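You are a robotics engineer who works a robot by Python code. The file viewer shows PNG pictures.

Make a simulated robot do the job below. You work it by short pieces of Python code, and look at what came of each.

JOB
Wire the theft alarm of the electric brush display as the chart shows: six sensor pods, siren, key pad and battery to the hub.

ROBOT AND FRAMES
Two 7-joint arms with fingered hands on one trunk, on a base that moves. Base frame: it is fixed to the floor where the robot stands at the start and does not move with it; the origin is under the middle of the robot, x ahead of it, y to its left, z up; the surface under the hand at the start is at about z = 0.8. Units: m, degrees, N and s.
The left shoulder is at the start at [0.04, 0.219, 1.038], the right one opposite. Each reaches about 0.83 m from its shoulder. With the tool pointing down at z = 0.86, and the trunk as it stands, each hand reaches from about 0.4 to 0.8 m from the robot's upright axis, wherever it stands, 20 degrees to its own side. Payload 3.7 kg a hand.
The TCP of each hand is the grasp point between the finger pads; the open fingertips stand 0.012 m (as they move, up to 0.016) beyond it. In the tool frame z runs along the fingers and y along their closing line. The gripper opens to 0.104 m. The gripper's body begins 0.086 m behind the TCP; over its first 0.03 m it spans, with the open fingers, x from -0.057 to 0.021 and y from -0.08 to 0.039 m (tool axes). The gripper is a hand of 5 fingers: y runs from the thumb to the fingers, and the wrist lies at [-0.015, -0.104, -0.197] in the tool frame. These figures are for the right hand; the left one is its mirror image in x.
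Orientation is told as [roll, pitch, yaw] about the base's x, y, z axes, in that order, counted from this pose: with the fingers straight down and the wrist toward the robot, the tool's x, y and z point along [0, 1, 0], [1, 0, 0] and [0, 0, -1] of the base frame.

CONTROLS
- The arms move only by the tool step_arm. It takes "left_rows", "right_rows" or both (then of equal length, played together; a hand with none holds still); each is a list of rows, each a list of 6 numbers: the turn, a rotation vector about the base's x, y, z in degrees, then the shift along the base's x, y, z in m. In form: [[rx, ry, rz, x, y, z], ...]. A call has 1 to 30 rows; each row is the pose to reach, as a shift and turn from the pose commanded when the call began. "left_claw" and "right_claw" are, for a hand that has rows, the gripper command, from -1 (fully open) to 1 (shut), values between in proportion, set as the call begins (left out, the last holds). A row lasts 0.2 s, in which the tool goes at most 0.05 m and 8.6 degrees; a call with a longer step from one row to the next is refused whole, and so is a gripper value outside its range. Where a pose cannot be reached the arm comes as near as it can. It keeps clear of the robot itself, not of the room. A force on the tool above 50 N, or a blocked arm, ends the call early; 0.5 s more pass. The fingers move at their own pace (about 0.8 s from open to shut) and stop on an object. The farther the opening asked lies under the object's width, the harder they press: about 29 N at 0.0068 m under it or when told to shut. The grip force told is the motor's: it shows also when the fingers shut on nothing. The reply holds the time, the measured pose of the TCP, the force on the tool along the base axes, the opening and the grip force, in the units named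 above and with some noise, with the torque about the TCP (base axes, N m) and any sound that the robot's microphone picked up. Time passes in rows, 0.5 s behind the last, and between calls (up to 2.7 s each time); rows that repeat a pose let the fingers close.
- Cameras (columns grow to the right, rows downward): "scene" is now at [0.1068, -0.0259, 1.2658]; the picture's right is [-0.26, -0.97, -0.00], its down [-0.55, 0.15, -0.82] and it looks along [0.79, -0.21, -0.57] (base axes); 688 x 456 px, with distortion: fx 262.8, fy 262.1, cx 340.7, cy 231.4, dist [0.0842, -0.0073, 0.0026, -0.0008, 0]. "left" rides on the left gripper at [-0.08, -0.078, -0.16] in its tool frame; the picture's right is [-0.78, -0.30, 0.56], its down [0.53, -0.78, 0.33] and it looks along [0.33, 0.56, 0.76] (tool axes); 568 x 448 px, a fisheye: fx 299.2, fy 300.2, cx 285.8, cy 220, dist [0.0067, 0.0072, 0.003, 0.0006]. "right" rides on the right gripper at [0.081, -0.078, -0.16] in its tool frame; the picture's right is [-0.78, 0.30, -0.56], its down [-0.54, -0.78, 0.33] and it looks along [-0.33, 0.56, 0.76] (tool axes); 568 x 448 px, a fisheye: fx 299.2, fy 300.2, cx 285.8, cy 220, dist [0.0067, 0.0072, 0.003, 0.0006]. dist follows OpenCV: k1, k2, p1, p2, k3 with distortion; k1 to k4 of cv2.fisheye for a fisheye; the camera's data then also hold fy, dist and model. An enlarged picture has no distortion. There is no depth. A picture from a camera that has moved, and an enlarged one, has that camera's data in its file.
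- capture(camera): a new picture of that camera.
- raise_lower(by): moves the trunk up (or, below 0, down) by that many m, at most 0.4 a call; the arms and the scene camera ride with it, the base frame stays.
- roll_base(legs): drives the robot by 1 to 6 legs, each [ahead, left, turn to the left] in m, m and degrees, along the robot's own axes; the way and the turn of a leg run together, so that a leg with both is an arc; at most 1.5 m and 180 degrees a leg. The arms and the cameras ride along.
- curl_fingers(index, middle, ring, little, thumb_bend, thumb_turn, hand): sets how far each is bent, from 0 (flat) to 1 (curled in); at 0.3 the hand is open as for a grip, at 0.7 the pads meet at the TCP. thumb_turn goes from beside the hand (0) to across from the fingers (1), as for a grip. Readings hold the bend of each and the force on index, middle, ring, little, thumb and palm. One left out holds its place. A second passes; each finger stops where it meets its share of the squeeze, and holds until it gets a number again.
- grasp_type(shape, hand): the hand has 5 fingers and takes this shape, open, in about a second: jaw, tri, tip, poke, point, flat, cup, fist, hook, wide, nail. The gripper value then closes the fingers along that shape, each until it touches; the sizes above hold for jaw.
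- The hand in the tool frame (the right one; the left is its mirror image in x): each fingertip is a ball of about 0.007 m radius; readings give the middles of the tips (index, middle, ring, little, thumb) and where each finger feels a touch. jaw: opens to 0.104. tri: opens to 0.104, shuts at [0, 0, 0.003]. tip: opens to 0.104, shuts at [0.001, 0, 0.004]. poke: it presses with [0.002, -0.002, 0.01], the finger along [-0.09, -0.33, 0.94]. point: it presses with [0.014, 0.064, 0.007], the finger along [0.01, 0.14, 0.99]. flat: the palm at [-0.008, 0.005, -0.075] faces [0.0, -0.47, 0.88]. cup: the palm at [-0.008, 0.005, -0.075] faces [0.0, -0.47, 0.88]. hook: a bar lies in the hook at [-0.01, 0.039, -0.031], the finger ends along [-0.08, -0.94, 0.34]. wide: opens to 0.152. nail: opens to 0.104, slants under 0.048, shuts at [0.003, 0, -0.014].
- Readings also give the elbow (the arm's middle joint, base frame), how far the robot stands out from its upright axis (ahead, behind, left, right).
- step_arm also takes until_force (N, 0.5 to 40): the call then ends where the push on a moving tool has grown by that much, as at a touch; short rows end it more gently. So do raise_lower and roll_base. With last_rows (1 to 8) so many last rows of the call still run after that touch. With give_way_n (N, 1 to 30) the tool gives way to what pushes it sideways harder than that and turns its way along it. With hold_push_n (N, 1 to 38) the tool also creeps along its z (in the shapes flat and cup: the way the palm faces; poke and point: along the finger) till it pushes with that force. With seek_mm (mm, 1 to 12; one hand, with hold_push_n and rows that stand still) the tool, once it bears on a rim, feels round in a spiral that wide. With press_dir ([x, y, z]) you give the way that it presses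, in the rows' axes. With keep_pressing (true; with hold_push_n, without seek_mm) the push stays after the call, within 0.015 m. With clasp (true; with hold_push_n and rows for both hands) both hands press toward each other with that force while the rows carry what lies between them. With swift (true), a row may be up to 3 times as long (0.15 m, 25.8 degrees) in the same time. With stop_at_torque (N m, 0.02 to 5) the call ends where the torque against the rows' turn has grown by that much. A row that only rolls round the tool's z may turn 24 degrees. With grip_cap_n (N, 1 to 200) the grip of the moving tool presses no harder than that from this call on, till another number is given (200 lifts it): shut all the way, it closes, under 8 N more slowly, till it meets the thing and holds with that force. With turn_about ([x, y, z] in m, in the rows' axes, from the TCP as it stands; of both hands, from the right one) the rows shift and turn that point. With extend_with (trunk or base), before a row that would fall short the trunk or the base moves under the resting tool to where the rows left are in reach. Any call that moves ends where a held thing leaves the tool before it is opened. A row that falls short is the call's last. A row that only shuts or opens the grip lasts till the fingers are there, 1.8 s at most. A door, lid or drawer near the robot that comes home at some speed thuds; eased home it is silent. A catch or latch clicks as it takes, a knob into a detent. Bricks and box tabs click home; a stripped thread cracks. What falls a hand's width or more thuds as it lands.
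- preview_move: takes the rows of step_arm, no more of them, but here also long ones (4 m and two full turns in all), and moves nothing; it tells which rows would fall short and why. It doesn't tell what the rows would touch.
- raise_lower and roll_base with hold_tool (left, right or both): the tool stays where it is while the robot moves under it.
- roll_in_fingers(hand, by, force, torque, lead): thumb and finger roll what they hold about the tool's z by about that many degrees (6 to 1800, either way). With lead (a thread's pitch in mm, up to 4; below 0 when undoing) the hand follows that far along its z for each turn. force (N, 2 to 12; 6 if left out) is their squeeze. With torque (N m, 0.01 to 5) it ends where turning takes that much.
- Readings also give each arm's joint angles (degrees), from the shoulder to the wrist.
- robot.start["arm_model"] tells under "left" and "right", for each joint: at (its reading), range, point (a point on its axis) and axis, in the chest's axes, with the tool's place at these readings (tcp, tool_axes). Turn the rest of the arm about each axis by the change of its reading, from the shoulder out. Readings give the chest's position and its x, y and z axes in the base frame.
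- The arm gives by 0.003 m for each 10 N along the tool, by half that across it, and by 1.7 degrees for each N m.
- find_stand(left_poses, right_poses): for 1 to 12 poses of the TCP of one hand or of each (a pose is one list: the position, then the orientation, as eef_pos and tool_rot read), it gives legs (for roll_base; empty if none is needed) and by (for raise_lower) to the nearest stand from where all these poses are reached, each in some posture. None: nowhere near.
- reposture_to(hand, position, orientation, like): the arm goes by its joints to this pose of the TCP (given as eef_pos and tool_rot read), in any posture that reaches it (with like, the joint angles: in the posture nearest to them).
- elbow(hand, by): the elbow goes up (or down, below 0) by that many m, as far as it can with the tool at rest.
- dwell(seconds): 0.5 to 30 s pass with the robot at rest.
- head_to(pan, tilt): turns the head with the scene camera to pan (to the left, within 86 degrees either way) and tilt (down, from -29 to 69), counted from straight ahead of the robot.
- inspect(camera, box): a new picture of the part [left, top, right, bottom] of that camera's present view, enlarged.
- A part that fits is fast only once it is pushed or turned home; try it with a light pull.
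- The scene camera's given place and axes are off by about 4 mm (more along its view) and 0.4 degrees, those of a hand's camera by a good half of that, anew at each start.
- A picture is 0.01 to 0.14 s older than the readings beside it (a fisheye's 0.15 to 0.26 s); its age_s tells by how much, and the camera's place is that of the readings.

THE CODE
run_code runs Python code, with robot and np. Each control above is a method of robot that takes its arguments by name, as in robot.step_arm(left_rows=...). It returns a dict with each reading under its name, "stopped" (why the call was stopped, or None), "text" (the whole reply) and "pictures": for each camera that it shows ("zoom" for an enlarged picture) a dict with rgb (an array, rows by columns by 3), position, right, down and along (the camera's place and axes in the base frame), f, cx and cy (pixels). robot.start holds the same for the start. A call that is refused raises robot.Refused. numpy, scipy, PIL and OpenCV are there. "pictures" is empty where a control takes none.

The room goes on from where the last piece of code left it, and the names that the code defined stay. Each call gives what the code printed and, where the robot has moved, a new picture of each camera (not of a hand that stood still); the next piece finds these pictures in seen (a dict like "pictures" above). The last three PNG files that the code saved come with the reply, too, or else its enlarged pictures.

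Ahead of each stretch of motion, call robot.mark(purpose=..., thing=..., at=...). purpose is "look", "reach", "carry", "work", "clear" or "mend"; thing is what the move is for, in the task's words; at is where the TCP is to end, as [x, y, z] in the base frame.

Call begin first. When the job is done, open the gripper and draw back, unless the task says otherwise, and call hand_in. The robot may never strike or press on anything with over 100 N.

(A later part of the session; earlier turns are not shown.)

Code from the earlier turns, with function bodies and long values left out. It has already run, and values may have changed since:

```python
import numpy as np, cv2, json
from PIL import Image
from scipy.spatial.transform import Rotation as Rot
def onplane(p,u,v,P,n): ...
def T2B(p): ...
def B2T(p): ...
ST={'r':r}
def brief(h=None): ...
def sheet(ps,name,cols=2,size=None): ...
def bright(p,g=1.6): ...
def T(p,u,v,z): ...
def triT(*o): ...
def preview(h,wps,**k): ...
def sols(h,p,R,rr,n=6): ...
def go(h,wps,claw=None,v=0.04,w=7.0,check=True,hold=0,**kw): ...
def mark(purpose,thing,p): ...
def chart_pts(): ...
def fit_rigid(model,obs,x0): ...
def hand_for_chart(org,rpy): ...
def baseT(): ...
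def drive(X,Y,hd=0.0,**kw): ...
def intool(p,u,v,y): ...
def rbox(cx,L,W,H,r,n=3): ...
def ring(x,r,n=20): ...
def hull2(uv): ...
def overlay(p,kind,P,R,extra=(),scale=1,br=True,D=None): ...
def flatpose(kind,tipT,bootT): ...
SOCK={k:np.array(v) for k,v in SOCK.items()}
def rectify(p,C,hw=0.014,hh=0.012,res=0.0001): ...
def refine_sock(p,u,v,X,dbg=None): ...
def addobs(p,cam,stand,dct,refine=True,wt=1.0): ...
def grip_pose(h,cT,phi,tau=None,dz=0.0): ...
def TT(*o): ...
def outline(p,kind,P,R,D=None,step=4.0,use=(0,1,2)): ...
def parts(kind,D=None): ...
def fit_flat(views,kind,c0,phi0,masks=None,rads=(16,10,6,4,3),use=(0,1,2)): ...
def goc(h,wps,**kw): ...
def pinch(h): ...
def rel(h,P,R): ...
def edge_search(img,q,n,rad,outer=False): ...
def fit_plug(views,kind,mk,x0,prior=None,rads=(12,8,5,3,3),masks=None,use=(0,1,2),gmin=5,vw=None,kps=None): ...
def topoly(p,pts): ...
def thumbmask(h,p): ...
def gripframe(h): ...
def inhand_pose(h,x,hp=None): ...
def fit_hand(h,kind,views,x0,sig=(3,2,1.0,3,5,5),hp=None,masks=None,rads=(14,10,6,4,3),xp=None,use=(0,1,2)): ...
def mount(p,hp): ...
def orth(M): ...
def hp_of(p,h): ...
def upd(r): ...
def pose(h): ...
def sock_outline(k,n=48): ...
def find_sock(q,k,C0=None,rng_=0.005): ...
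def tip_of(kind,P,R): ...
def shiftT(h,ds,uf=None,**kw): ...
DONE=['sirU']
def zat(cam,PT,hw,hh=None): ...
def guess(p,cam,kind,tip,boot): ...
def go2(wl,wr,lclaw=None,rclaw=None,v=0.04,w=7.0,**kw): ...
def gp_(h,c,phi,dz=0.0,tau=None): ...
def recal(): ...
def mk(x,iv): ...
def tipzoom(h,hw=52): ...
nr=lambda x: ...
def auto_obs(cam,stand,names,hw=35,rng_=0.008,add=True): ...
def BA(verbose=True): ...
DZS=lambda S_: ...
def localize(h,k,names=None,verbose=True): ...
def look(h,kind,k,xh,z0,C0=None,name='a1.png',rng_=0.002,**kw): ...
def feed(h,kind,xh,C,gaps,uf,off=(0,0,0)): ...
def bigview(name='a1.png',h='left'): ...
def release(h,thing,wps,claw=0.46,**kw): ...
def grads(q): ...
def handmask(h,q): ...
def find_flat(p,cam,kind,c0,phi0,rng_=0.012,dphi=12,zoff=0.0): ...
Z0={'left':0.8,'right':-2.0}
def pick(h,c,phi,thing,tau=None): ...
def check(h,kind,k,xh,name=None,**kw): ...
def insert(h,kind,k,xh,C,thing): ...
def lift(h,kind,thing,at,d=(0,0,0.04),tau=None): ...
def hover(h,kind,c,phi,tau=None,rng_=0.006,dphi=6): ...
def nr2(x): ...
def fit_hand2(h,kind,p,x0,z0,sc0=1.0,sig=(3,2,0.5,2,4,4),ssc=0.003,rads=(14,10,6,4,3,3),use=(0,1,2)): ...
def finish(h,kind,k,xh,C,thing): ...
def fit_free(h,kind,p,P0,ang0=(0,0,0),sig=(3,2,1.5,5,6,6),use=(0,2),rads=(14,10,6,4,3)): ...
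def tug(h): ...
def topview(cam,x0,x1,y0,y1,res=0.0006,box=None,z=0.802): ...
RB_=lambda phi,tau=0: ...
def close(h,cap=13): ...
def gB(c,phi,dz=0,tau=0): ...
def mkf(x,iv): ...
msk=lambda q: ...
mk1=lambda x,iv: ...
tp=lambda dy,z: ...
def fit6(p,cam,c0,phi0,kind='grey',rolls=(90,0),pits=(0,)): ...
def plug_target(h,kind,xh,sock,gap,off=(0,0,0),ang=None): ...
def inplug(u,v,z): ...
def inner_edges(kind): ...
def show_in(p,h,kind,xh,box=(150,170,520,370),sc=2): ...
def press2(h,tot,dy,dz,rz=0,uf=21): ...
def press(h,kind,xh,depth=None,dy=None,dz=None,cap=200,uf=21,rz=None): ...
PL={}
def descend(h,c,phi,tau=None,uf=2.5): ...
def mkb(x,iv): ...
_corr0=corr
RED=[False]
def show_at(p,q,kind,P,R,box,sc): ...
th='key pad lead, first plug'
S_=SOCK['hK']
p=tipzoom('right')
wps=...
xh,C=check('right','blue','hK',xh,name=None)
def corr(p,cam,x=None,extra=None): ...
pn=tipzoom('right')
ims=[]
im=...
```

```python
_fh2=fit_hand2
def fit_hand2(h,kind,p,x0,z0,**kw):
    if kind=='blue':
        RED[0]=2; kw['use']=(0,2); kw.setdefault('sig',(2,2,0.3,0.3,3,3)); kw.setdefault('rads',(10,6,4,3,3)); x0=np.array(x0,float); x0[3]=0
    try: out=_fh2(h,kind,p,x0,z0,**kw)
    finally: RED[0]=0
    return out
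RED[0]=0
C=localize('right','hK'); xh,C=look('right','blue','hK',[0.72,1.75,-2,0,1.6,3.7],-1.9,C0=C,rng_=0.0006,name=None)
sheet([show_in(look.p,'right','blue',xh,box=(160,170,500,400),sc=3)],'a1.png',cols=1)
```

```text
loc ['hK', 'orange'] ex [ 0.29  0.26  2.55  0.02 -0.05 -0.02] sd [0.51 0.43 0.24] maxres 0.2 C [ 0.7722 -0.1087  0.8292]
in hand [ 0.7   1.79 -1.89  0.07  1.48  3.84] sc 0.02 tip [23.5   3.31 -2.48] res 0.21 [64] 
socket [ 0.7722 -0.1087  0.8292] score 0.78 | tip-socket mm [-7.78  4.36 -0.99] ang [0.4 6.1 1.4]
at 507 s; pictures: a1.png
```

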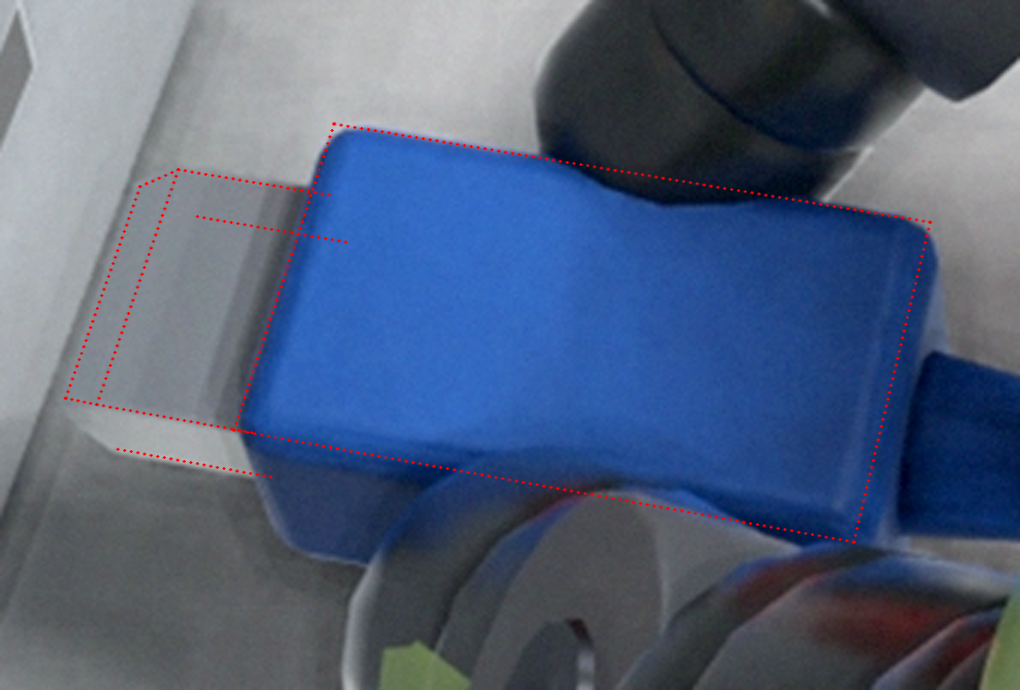

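```python
Z0['right']=-1.9
mark('work',th,plug_target('right','blue',xh,C,-0.009)[0])
feed('right','blue',xh,C,[0.007,0.004,0.003,0.003],5,off=(0,0.0004,0))
xh,C=check('right','blue','hK',xh,name=None)
sheet([look.ims[0],show_in(look.p,'right','blue',xh,box=(120,150,500,400),sc=2)],'a1.png')
```

```text
right T [ 0.7422 -0.1093  0.8356] rpyT [ 41.4  -0.1 -94.3] F [ 0.   0.8 -0.1] w 0.0087 g 12.6 ff [12.4, 0.1, 0.1, 0.0, 12.5, 0.1] 
   q [34.6, 21.4, -44.6, 81.4, -15.5, -92.2, 142.0] elbowT [ 0.363 -0.162  0.968]
stopped None t 507.9 []
heard None
loc ['hK', 'orange'] ex [ 0.04  0.21  1.01  0.03 -0.04 -0.02] sd [0.5  0.42 0.27] maxres 0.2 C [ 0.7724 -0.1086  0.8307]
in hand [ 0.7   1.77 -1.9   0.03  1.55  4.13] sc -0.01 tip [23.48  3.42 -2.52] res 0.2 [71] 
socket [ 0.7725 -0.1086  0.8307] score 0.8 | tip-socket mm [-3.96  0.76  0.04] ang [-0.2  0.1 -0.1]
at 508 s; pictures: scene, right, a1.png
```

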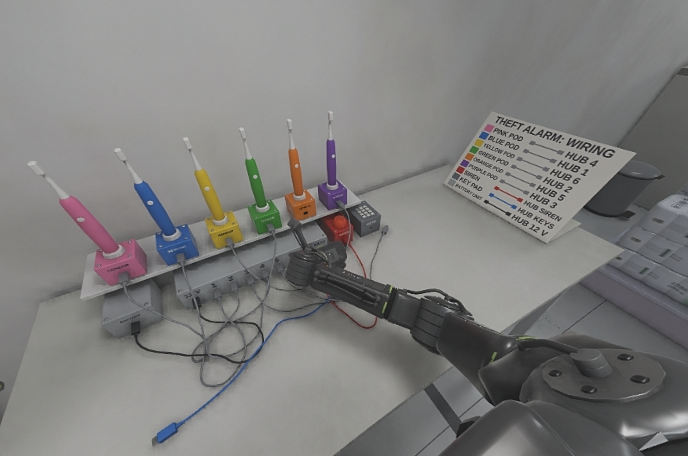

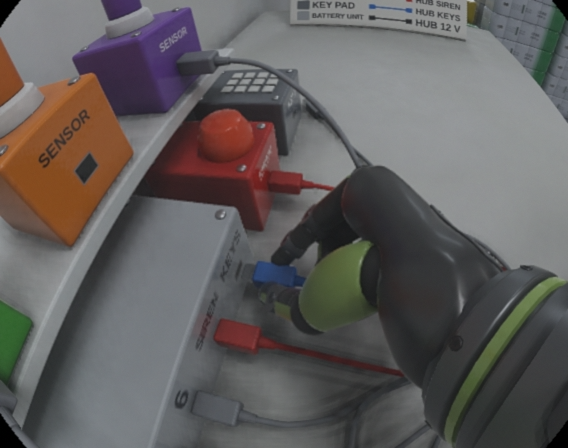

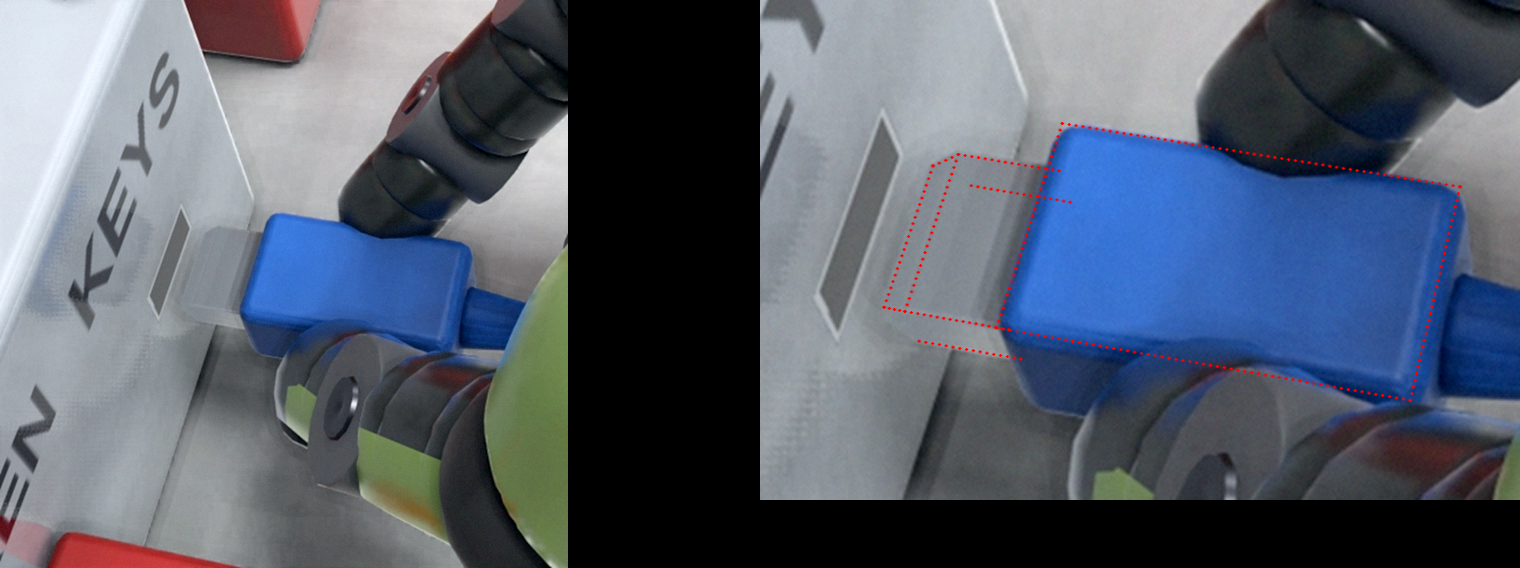

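```python
xh2,C=insert('right','blue','hK',xh,C+[0,0.0002,0],th)
sheet([look.ims[0],show_in(look.p,'right','blue',xh2,box=(130,150,500,400),sc=2)],'a1.png')
```

```text
right T [ 0.7494 -0.1107  0.8383] rpyT [ 41.6   0.3 -93.7] F [0.1 0.  0.2] w 0.0057 g 24.9 ff [24.9, 0.0, 0.1, 0.0, 24.0, 0.0] 
   q [35.8, 21.7, -45.3, 80.1, -14.2, -90.9, 142.3] elbowT [ 0.372 -0.159  0.976]
stopped stopped in row 7 (right hand): the force on the tool changed by as much as was asked; the commanded pose now lies on the row's line, as far along as the tool got t 510.6 []
heard None
loc ['orange'] ex [-0.19  0.34 -0.69  0.02  0.01  0.  ] sd [1.04 0.95 0.82] maxres 0.0 C [ 0.7728 -0.1086  0.8325]
in hand [-0.32  1.15 -1.96 -0.02  3.02  8.36] sc -0.17 tip [22.25  4.47 -3.17] res 0.23 [58] 
socket [ 0.773  -0.1085  0.8325] score 0.21 | tip-socket mm [1.57 0.73 0.39] ang [0.  1.4 4.6]
at 511 s; pictures: scene, right, a1.png
```

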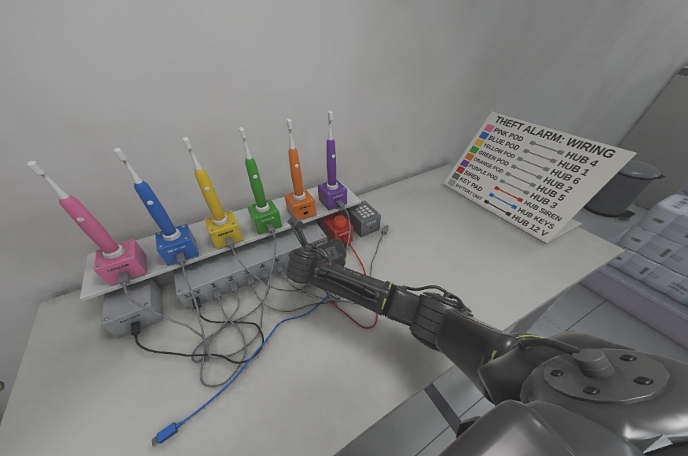

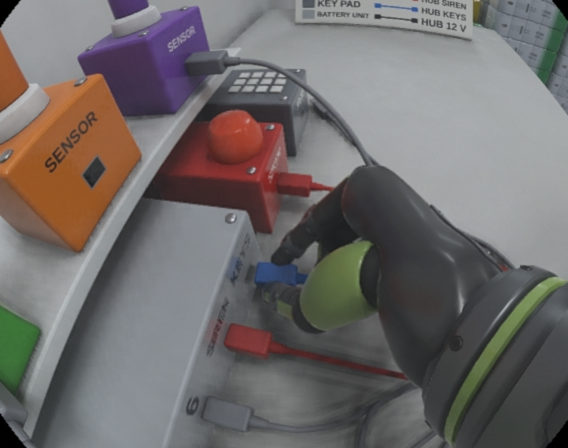

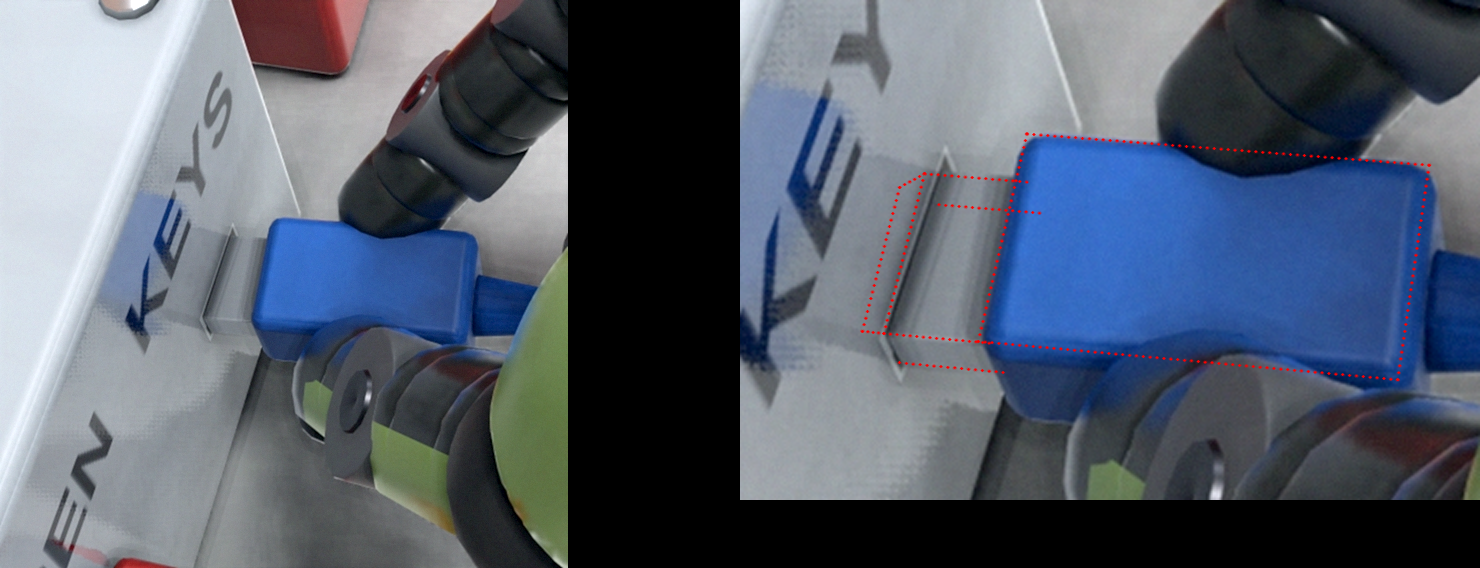

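```python
ok=False
if press2('right',0.0145,0.0016,-0.0007,rz=-6,uf=19):
    ok=tug('right'); ims=[bright(tug.p)]
else: ims=[bright(press.p)]
print(ok); sheet(ims,'a1.png',cols=1)
if ok: DONE.append('hK')
```

```text
right T [ 0.7572 -0.1111  0.8366] rpyT [  41.1    0.  -100.3] F [-16.1   0.9   3.5] w 0.0046 g 28.8 ff [28.1, 0.0, 0.0, 0.1, 32.2, 0.1] 
   q [39.1, 16.5, -44.3, 71.7, -16.2, -93.6, 144.8] elbowT [ 0.383 -0.137  0.978]
stopped None t 512.6 []
False
at 513 s; pictures: scene, right, a1.png
```

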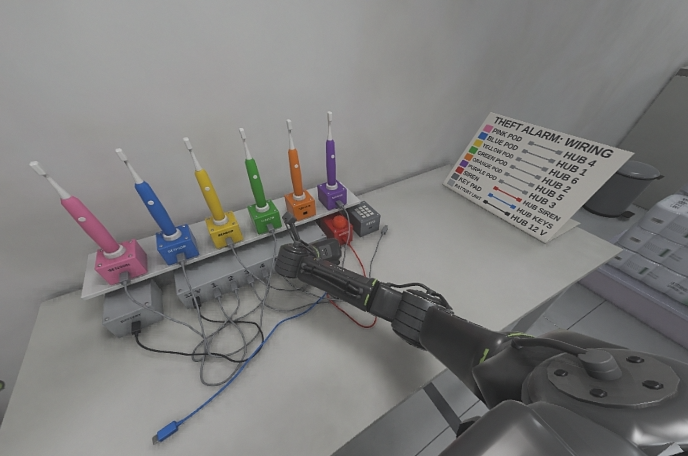

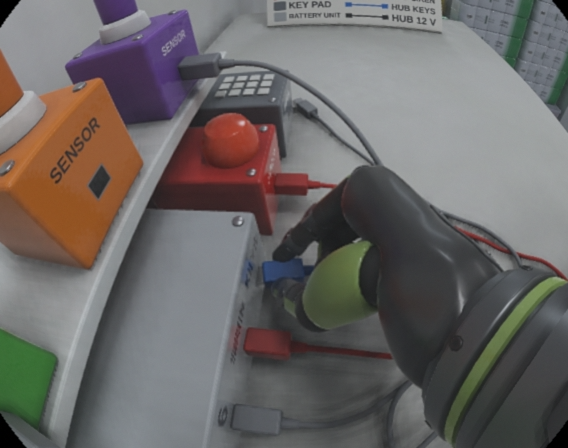

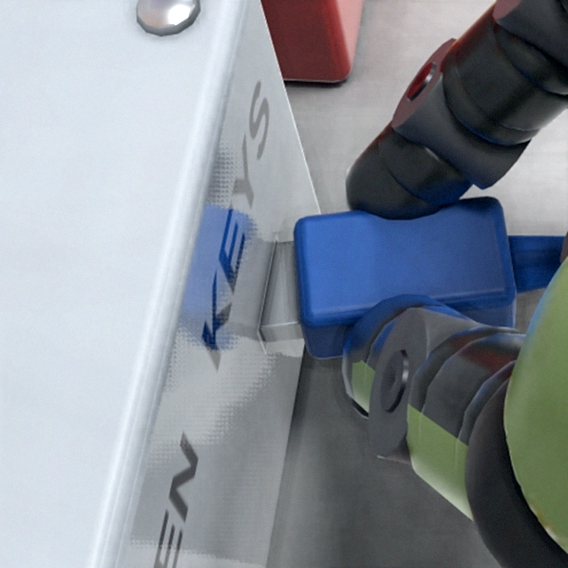

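```python
mark('mend',th,pose('right')[0]+T2B([-0.003,0,0]))
shiftT('right',[[-0.004,0.0007,0],[-0.0078,0.0015,0],[-0.0078,0.0015,0]]); print(ST['r']['right_fingertips'],ST['r']['right_touch'])
C=localize('right','hK'); xh2,C=look('right','blue','hK',[-3,0,-1.9,0,3,15],-1.9,C0=C,rng_=0.0001,name=None)
sheet([look.ims[0],show_in(look.p,'right','blue',xh2,box=(180,150,550,400),sc=2)],'a1.png')
```

```text
right T [ 0.7544 -0.1086  0.8348] rpyT [  41.4    0.3 -100.1] F [-4.2 -2.5  1.9] w 0.0044 g 29.1 ff [29.8, 0.0, 0.1, 0.0, 28.6, 0.1] 
   q [38.2, 17.0, -44.2, 73.5, -16.6, -94.1, 144.9] elbowT [ 0.384 -0.14   0.974]
stopped None t 513.4 []
[[0.0012, 0.0138, 0.0068], [-0.0086, -0.0019, -0.0588], [-0.0244, -0.0042, -0.0656], [-0.0369, -0.0058, -0.0707], [-0.005, -0.0086, 0.0016]] [[-0.0002, 0.0112, 0.0048], None, None, None, [-0.004, -0.0053, 0.0023]]
loc ['orange'] ex [ 1.3  -0.25  2.   -0.03 -0.04  0.02] sd [1.02 1.09 0.93] maxres 0.1 C [ 0.771  -0.1083  0.8297]
in hand [-2.99 -2.24 -1.95  0.   -0.02 17.82] sc -0.41 tip [18.76  4.75 -1.94] res 0.52 [68] 
socket [ 0.7712 -0.1083  0.8297] score 0.38 | tip-socket mm [5.2  0.57 0.7 ] ang [-0.2 -1.4  7.7]
at 513 s; pictures: scene, a1.png
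```

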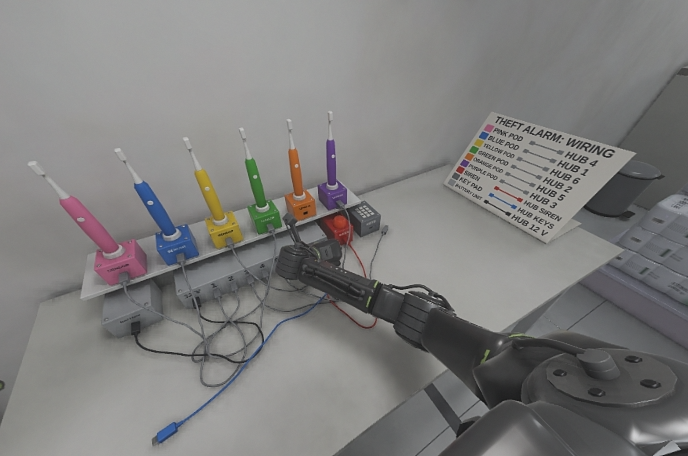

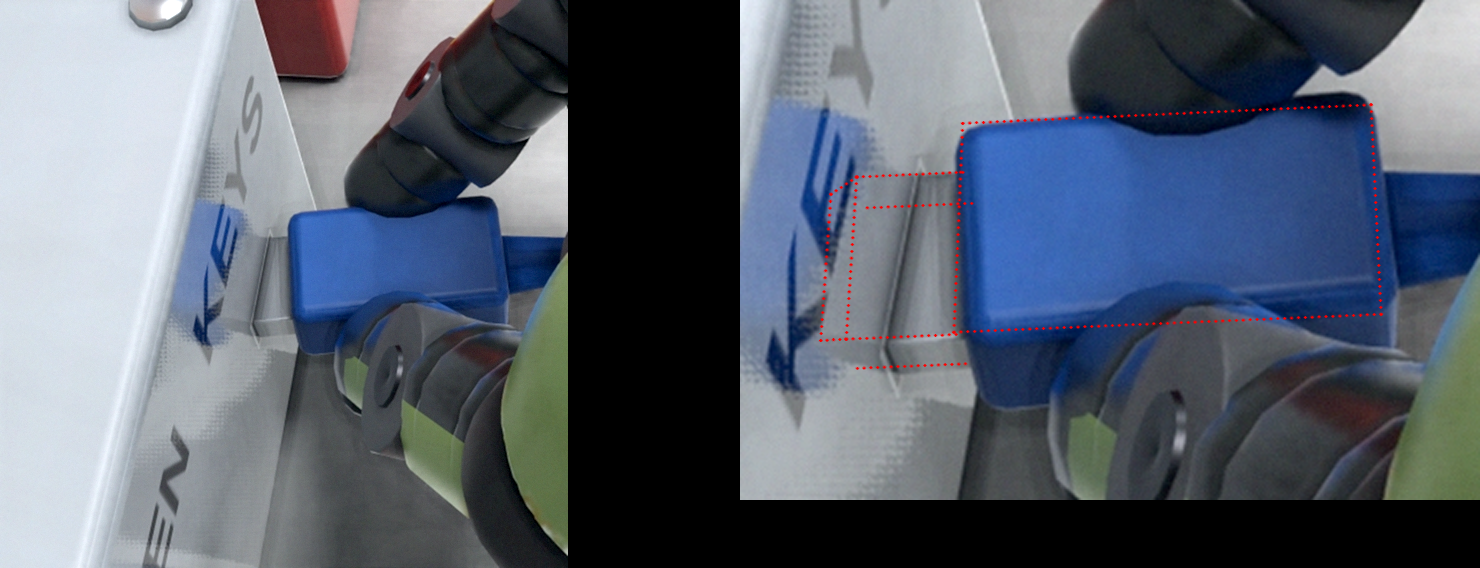

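```python
shiftT('right',[[0,0.0015,0],[-0.0005,0.003,0]])
upd(robot.step_arm(right_rows=[[0,0,0]+[float(t) for t in T2B([-0.002,-0.0005,0])]]*2,right_claw=0.5)); brief('right')
p=tipzoom('right'); C=localize('right','hK')
RED[0]=2; x=fit_free('right','blue',p,C+[-0.018,-0.0005,0],ang0=(0,0,3),sig=(3,2,0.5,1,4,6)); RED[0]=0
print('tip',(x[:3]/1e3+Rot.from_euler('xyz',x[3:],degrees=True).apply([0.02285,0,0])-C)*1e3,'pinch',pinch('right'),ST['r']['right_fingertips'])
sheet([bright(p),fit_free.im],'a1.png')
```

```text
right T [ 0.7519 -0.1064  0.835 ] rpyT [  41.4   -0.1 -100.1] F [-7.  -1.8  3.2] w 0.0044 g 28.7 ff [29.9, 0.0, 0.1, 0.0, 28.2, 0.0] 
   q [38.2, 16.6, -44.4, 73.4, -16.9, -94.4, 145.0] elbowT [ 0.385 -0.134  0.975]
stopped None t 514.0 []
right T [ 0.7554 -0.1064  0.835 ] rpyT [ 41.5   0.2 -99.8] F [ 0.3  0.1 -0.6] w 0.0274 g 0.1 ff [0.1, 0.1, 0.0, 0.0, 0.1, 0.0] 
   q [37.9, 16.8, -44.3, 73.8, -16.9, -94.1, 145.1] elbowT [ 0.379 -0.137  0.971]
stopped None t 515.6 []
loc ['orange'] ex [ 0.28  0.34 -0.12  0.01 -0.    0.01] sd [0.93 1.03 0.82] maxres 0.0 C [ 0.7723 -0.1087  0.8319]
free [ 756.33 -109.37  830.12    1.02   -2.47    0.18] 0.13 [134]
tip [ 6.8594 -0.5621 -0.763 ] pinch [ 0.758  -0.1068  0.832 ] [[-0.0004, 0.0207, 0.0043], [-0.0085, -0.0044, -0.0488], [-0.0249, -0.0074, -0.0553], [-0.0366, -0.0076, -0.0615], [0.0003, -0.0208, 0.0026]]
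at 516 s; pictures: scene, right, a1.png
```

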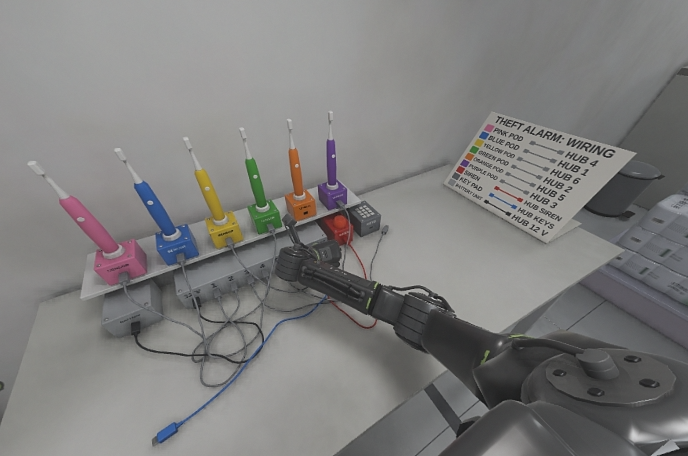

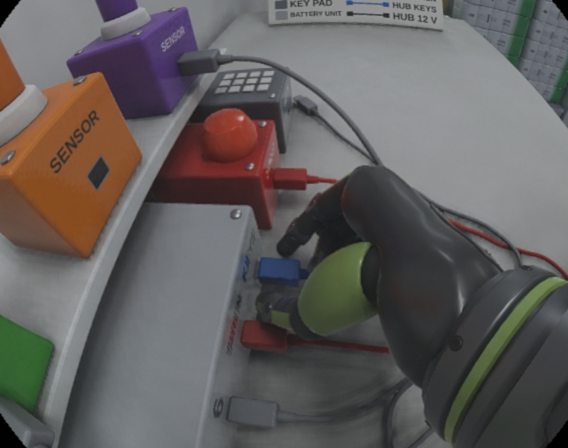

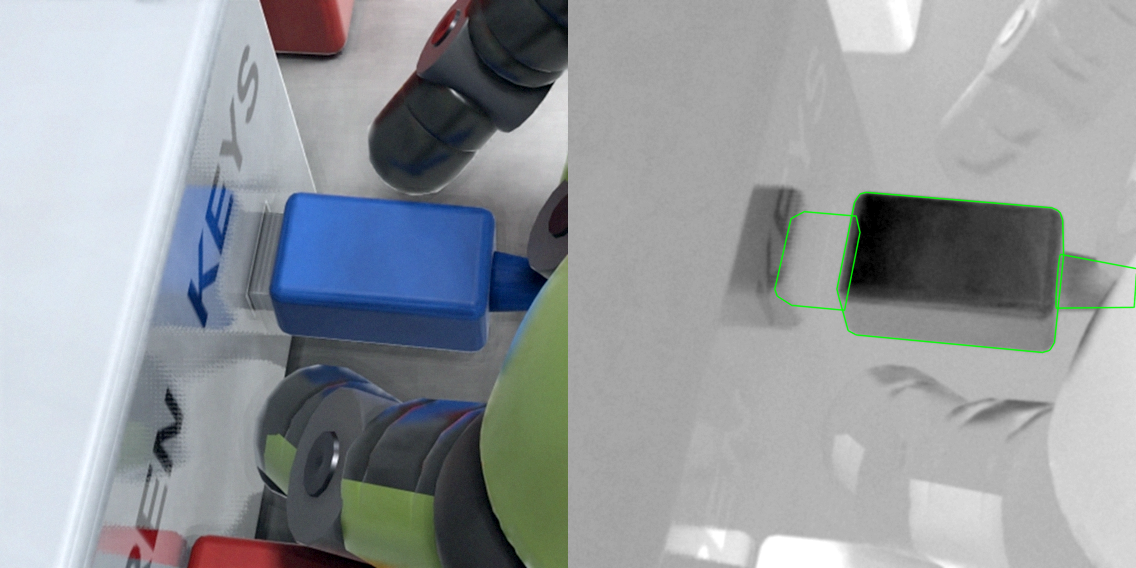

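```python
upd(robot.step_arm(right_rows=[[0,0,3]+[float(t) for t in T2B([-0.003,-0.0012,0])],[0,0,5]+[float(t) for t in T2B([-0.0048,-0.002,-0.0005])]]))
close('right'); brief('right'); ims=[bright(tipzoom('right'))]
mark('work',th,pose('right')[0]+T2B([0.003,0,0]))
ok=False
if press2('right',0.0021+0.0072,0.0005,0,rz=-2,uf=19):
    ok=tug('right'); ims+=[bright(tug.p)]
else: ims+=[bright(press.p)]
print(ok); sheet(ims,'a1.png')
if ok: DONE.append('hK')
```

```text
closed w 0.0114 g 13.0 [11.7, 0.0, 0.1, 0.1, 11.7, 0.0] [[0.0001, 0.008, 0.004], None, None, None, [0.0, -0.007, 0.0034]]
right T [ 0.7488 -0.1077  0.8339] rpyT [ 41.4   0.  -95.3] F [0.3 0.4 0.5] w 0.0114 g 13.0 ff [11.7, 0.0, 0.1, 0.1, 11.7, 0.0] 
   q [35.9, 19.9, -44.5, 78.5, -15.8, -91.8, 142.4] elbowT [ 0.373 -0.154  0.971]
stopped None t 518.1 []
right T [ 0.7531 -0.1093  0.8347] rpyT [ 41.3   0.3 -97.2] F [-11.2   1.1   3.1] w 0.0098 g 29.1 ff [28.0, 0.0, 0.0, 0.1, 30.2, 0.1] 
   q [37.0, 18.4, -43.9, 75.7, -16.1, -92.1, 143.0] elbowT [ 0.376 -0.144  0.97 ]
stopped None t 519.5 []
False
at 520 s; pictures: scene, right, a1.png
```

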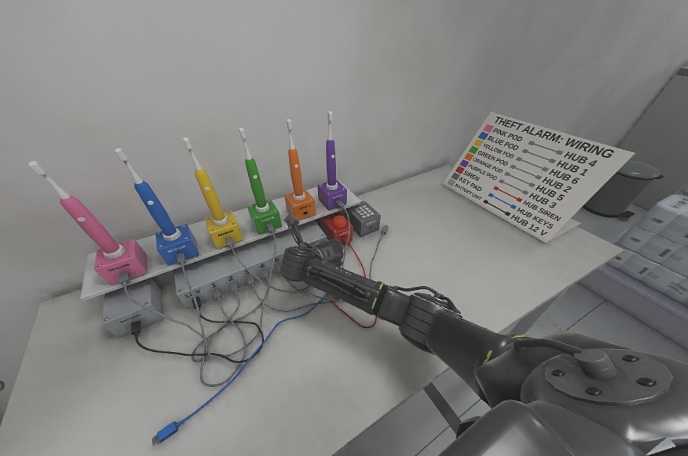

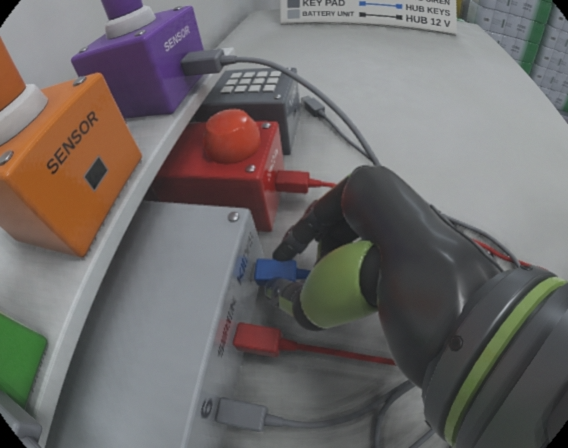

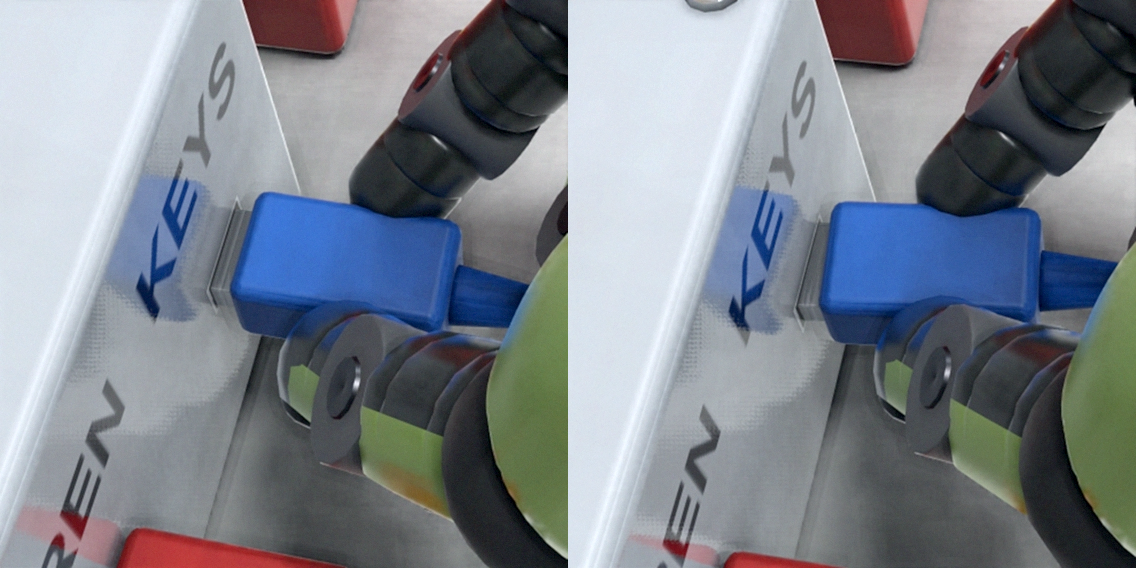

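```python
C=localize('right','hK'); xh2,C=look('right','blue','hK',[0.5,0,-1.2,0,2,10],-1.3,C0=C,rng_=0.0001,name=None); print(ST['r']['right_fingertips'])
sheet([show_in(look.p,'right','blue',xh2,box=(180,150,550,400),sc=2.5)],'a1.png',cols=1)
```

```text
loc ['orange'] ex [ 0.74  0.16  0.7  -0.01 -0.02  0.01] sd [0.99 1.   0.83] maxres 0.0 C [ 0.7717 -0.1086  0.831 ]
in hand [ 0.82 -1.14 -1.36 -0.07  2.24 10.56] sc -0.15 tip [23.26  3.05 -2.25] res 0.4 [77] 
socket [ 0.772  -0.1084  0.831 ] score 0.0 | tip-socket mm [ 7.27 -1.08 -1.03] ang [0.  0.9 3.4]
[[0.0011, 0.0131, 0.0032], [-0.0077, -0.0016, -0.0575], [-0.0247, -0.0046, -0.0651], [-0.0372, -0.0052, -0.0696], [-0.0026, -0.0097, 0.0013]]
at 520 s; pictures: a1.png
```

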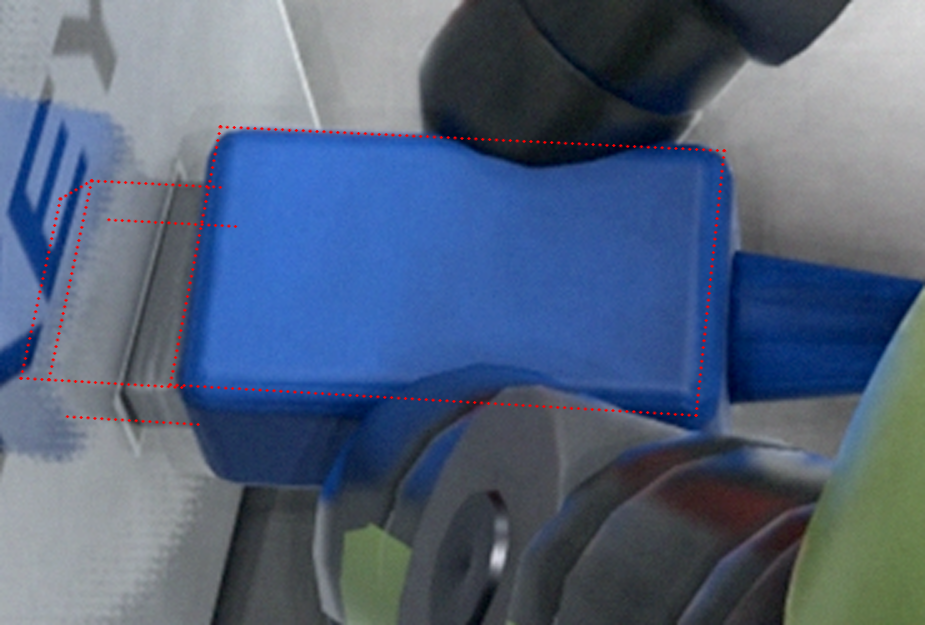

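```python
ok=False
if press2('right',0.005,0.0024,0,rz=-3,uf=10):
    ok=tug('right'); ims=[bright(tug.p)]
else: ims=[bright(press.p)]
print(ok); sheet(ims,'a1.png',cols=1)
if ok: DONE.append('hK')
```

```text
right T [ 0.7567 -0.1058  0.8347] rpyT [  41.1   -0.1 -100.5] F [-15.6  -0.8   4.5] w 0.0101 g 29.2 ff [28.9, 0.0, 0.1, 0.0, 28.4, 0.1] 
   q [38.7, 15.7, -43.6, 71.6, -17.3, -93.9, 144.5] elbowT [ 0.387 -0.13   0.973]
stopped None t 520.4 ['heard: snap']
right T [ 0.7527 -0.1046  0.834 ] rpyT [ 41.4   0.1 -99.9] F [ 3.4 -1.1  0.2] w 0.0097 g 28.7 ff [27.0, 0.0, 0.1, 0.0, 26.4, 0.0] 
   q [38.0, 17.2, -44.9, 74.6, -16.5, -94.9, 145.3] elbowT [ 0.382 -0.139  0.974]
stopped None t 521.3 []
pull [ 2.9633 -1.4167 -0.13  ]
True
at 521 s; pictures: scene, right, a1.png
```

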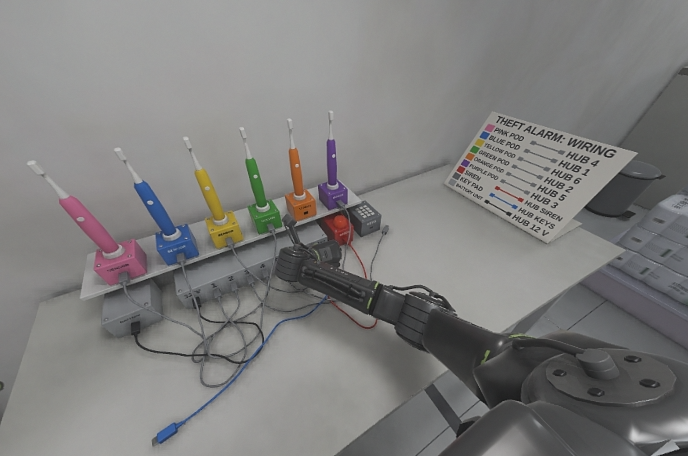

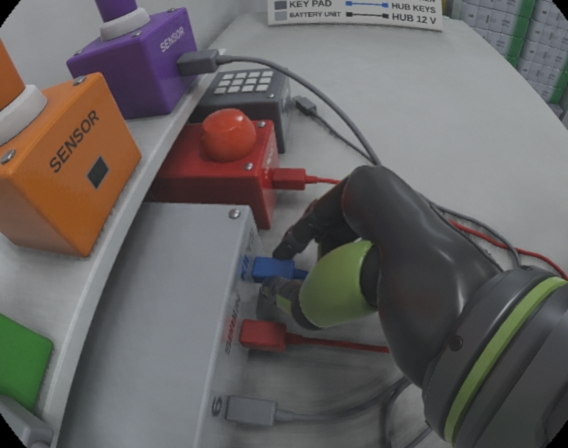

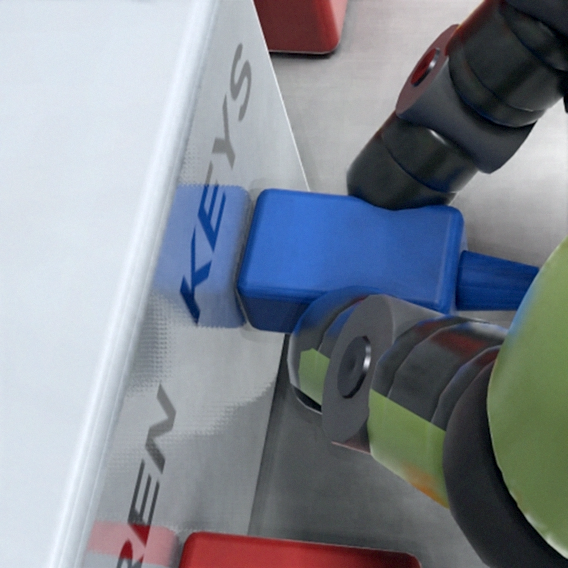

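```python
def press2(h,tot,dy,dz,rz=0,uf=21,dyr=0.0):
    xs=[0.0]+list(np.arange(0.002,tot-0.001,0.002))+[tot]
    rows=[[0,0,float(rz)]+[float(t) for t in T2B([x_,dy+dyr*min(1,x_/0.005),dz])] for x_ in xs]
    r=upd(robot.step_arm(**{h+'_rows':rows},until_force=uf,grip_cap_n=200)); brief(h); press.p=tipzoom(h)
    return 'snap' in str(r.get('heard'))
s1=zat('scene',[0.53,0.385,0.806],26,18); s2=zat('scene',[0.785,-0.38,0.806],20,14); o2=zat('right',[0.785,-0.38,0.806],30); l1=zat('left',[0.53,0.385,0.806],35)
sheet([bright(s1),bright(s2),bright(o2),bright(l1)],'a1.png')
```

```text
at 521 s; pictures: a1.png
```

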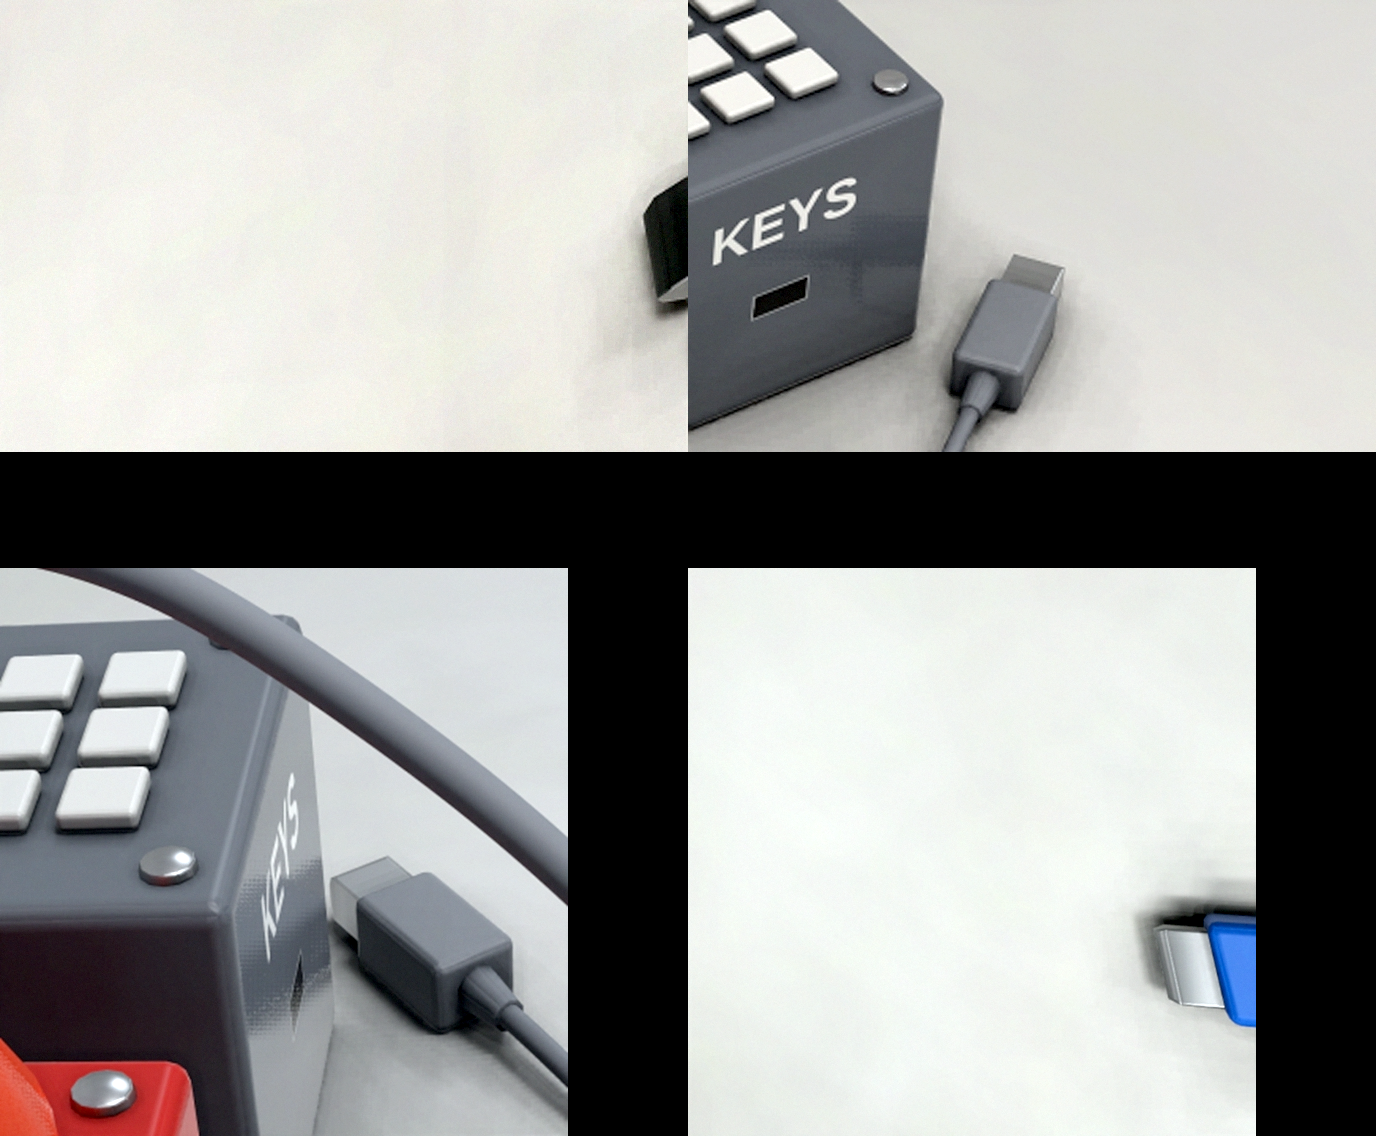

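```python
c,phi=guess(s2,'scene','grey',(1036-688,272),(969-688,415)); PL['RB2']=find_flat(s2,'scene','grey',c,phi,rng_=0.003,dphi=6); i2=find_flat.im
q=corr(s2,'scene'); kc=T(q,916-688,337,0.7997); print('key pad corner',kc,'top',B2T(onplane(q,941-688,97,T2B(SOCK['keyU']),T2B([1,0,0]))))
s1=zat('scene',[0.52,0.335,0.806],26,18); Image.fromarray(bright(s1)).save('a2.png'); Image.fromarray(i2).save('a1.png')
```

```text
flat [ 0.7587 -0.3511  0.806 ] -54.4 score 0.61
key pad corner [ 0.7755 -0.3409  0.7997] top [ 0.7727 -0.3374  0.8703]
at 521 s; pictures: a2.png, a1.png
```

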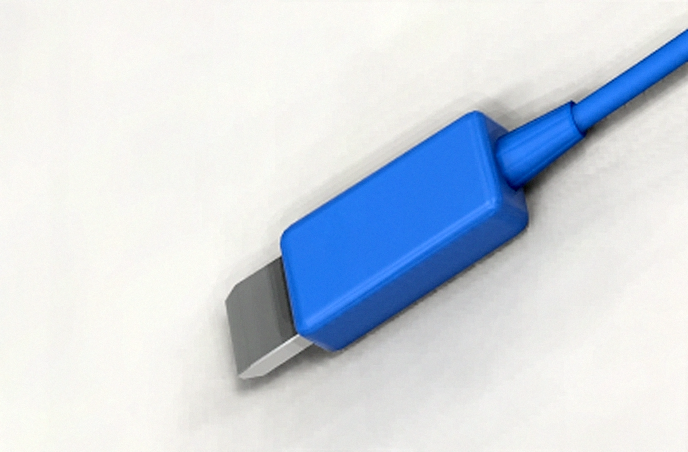

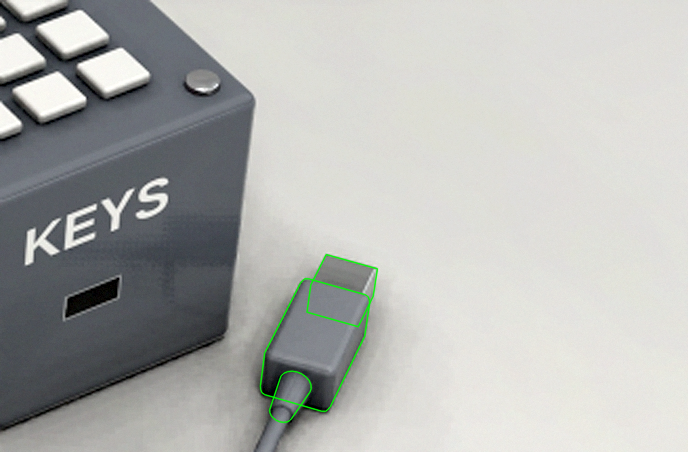

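```python
RED[0]=1; c,phi=guess(s1,'scene','blue',(230,338),(578,118)); PL['BL2']=find_flat(s1,'scene','blue',c,phi,rng_=0.003,dphi=5); RED[0]=0
rr=ST['r']
for ph in (-25,-10,10): print(ph,[(q.round(),round(m)) for q,m in sols('right',*gp_('right',[0.62,-0.33],ph,0),rr)][:1])
print('BL2',[(q.round(),round(m)) for q,m in sols('right',*gp_('right',*PL['BL2'],0),rr)][:1])
w0=release('right',th,None); Z0['right']=-2.0
th='grey lead for hub 5 and the orange pod, second plug'
mark('reach',th,gB([0.69,-0.27],-55,0)[0])
go('right',w0+[gp_('right',[0.62,-0.14],30,0.15,25),gB([0.645,-0.28],-60,0.11)],w=7.8,hold=1); brief('right')
im=topview('right',0.50,0.80,-0.42,-0.05,res=0.0004); Image.fromarray(im).save('a1.png')
im=topview('scene',0.50,0.80,-0.42,-0.05,res=0.0004); Image.fromarray(im).save('a2.png')
```

```text
flat [0.516  0.3275 0.806 ] 95.4 score 0.7
-25 [(array([ 12.,   2.,  20.,  93., -44., -72., 110.]), 24)]
-10 [(array([  5.,   6.,  22.,  98., -29., -64.,  96.]), 28)]
10 [(array([ -2.,  17.,  22.,  99.,  -4., -55.,  80.]), 39)]
BL2 [(array([ 16.,   6., -58., 101.,   2., -53.,  73.]), 28)]
right T [ 0.6477 -0.2796  0.9221] rpyT [ 0.2  0.  29.9] F [-0.6 -0.6  0.7] w 0.0293 g 0.1 ff [0.0, 0.1, 0.0, 0.0, 0.0, 0.0] 
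   q [35.4, 68.4, -32.4, 82.6, 89.6, -59.6, -29.8] elbowT [ 0.268 -0.349  1.115]
stopped None t 528.0 []
at 528 s; pictures: scene, right, a1.png, a2.png
```

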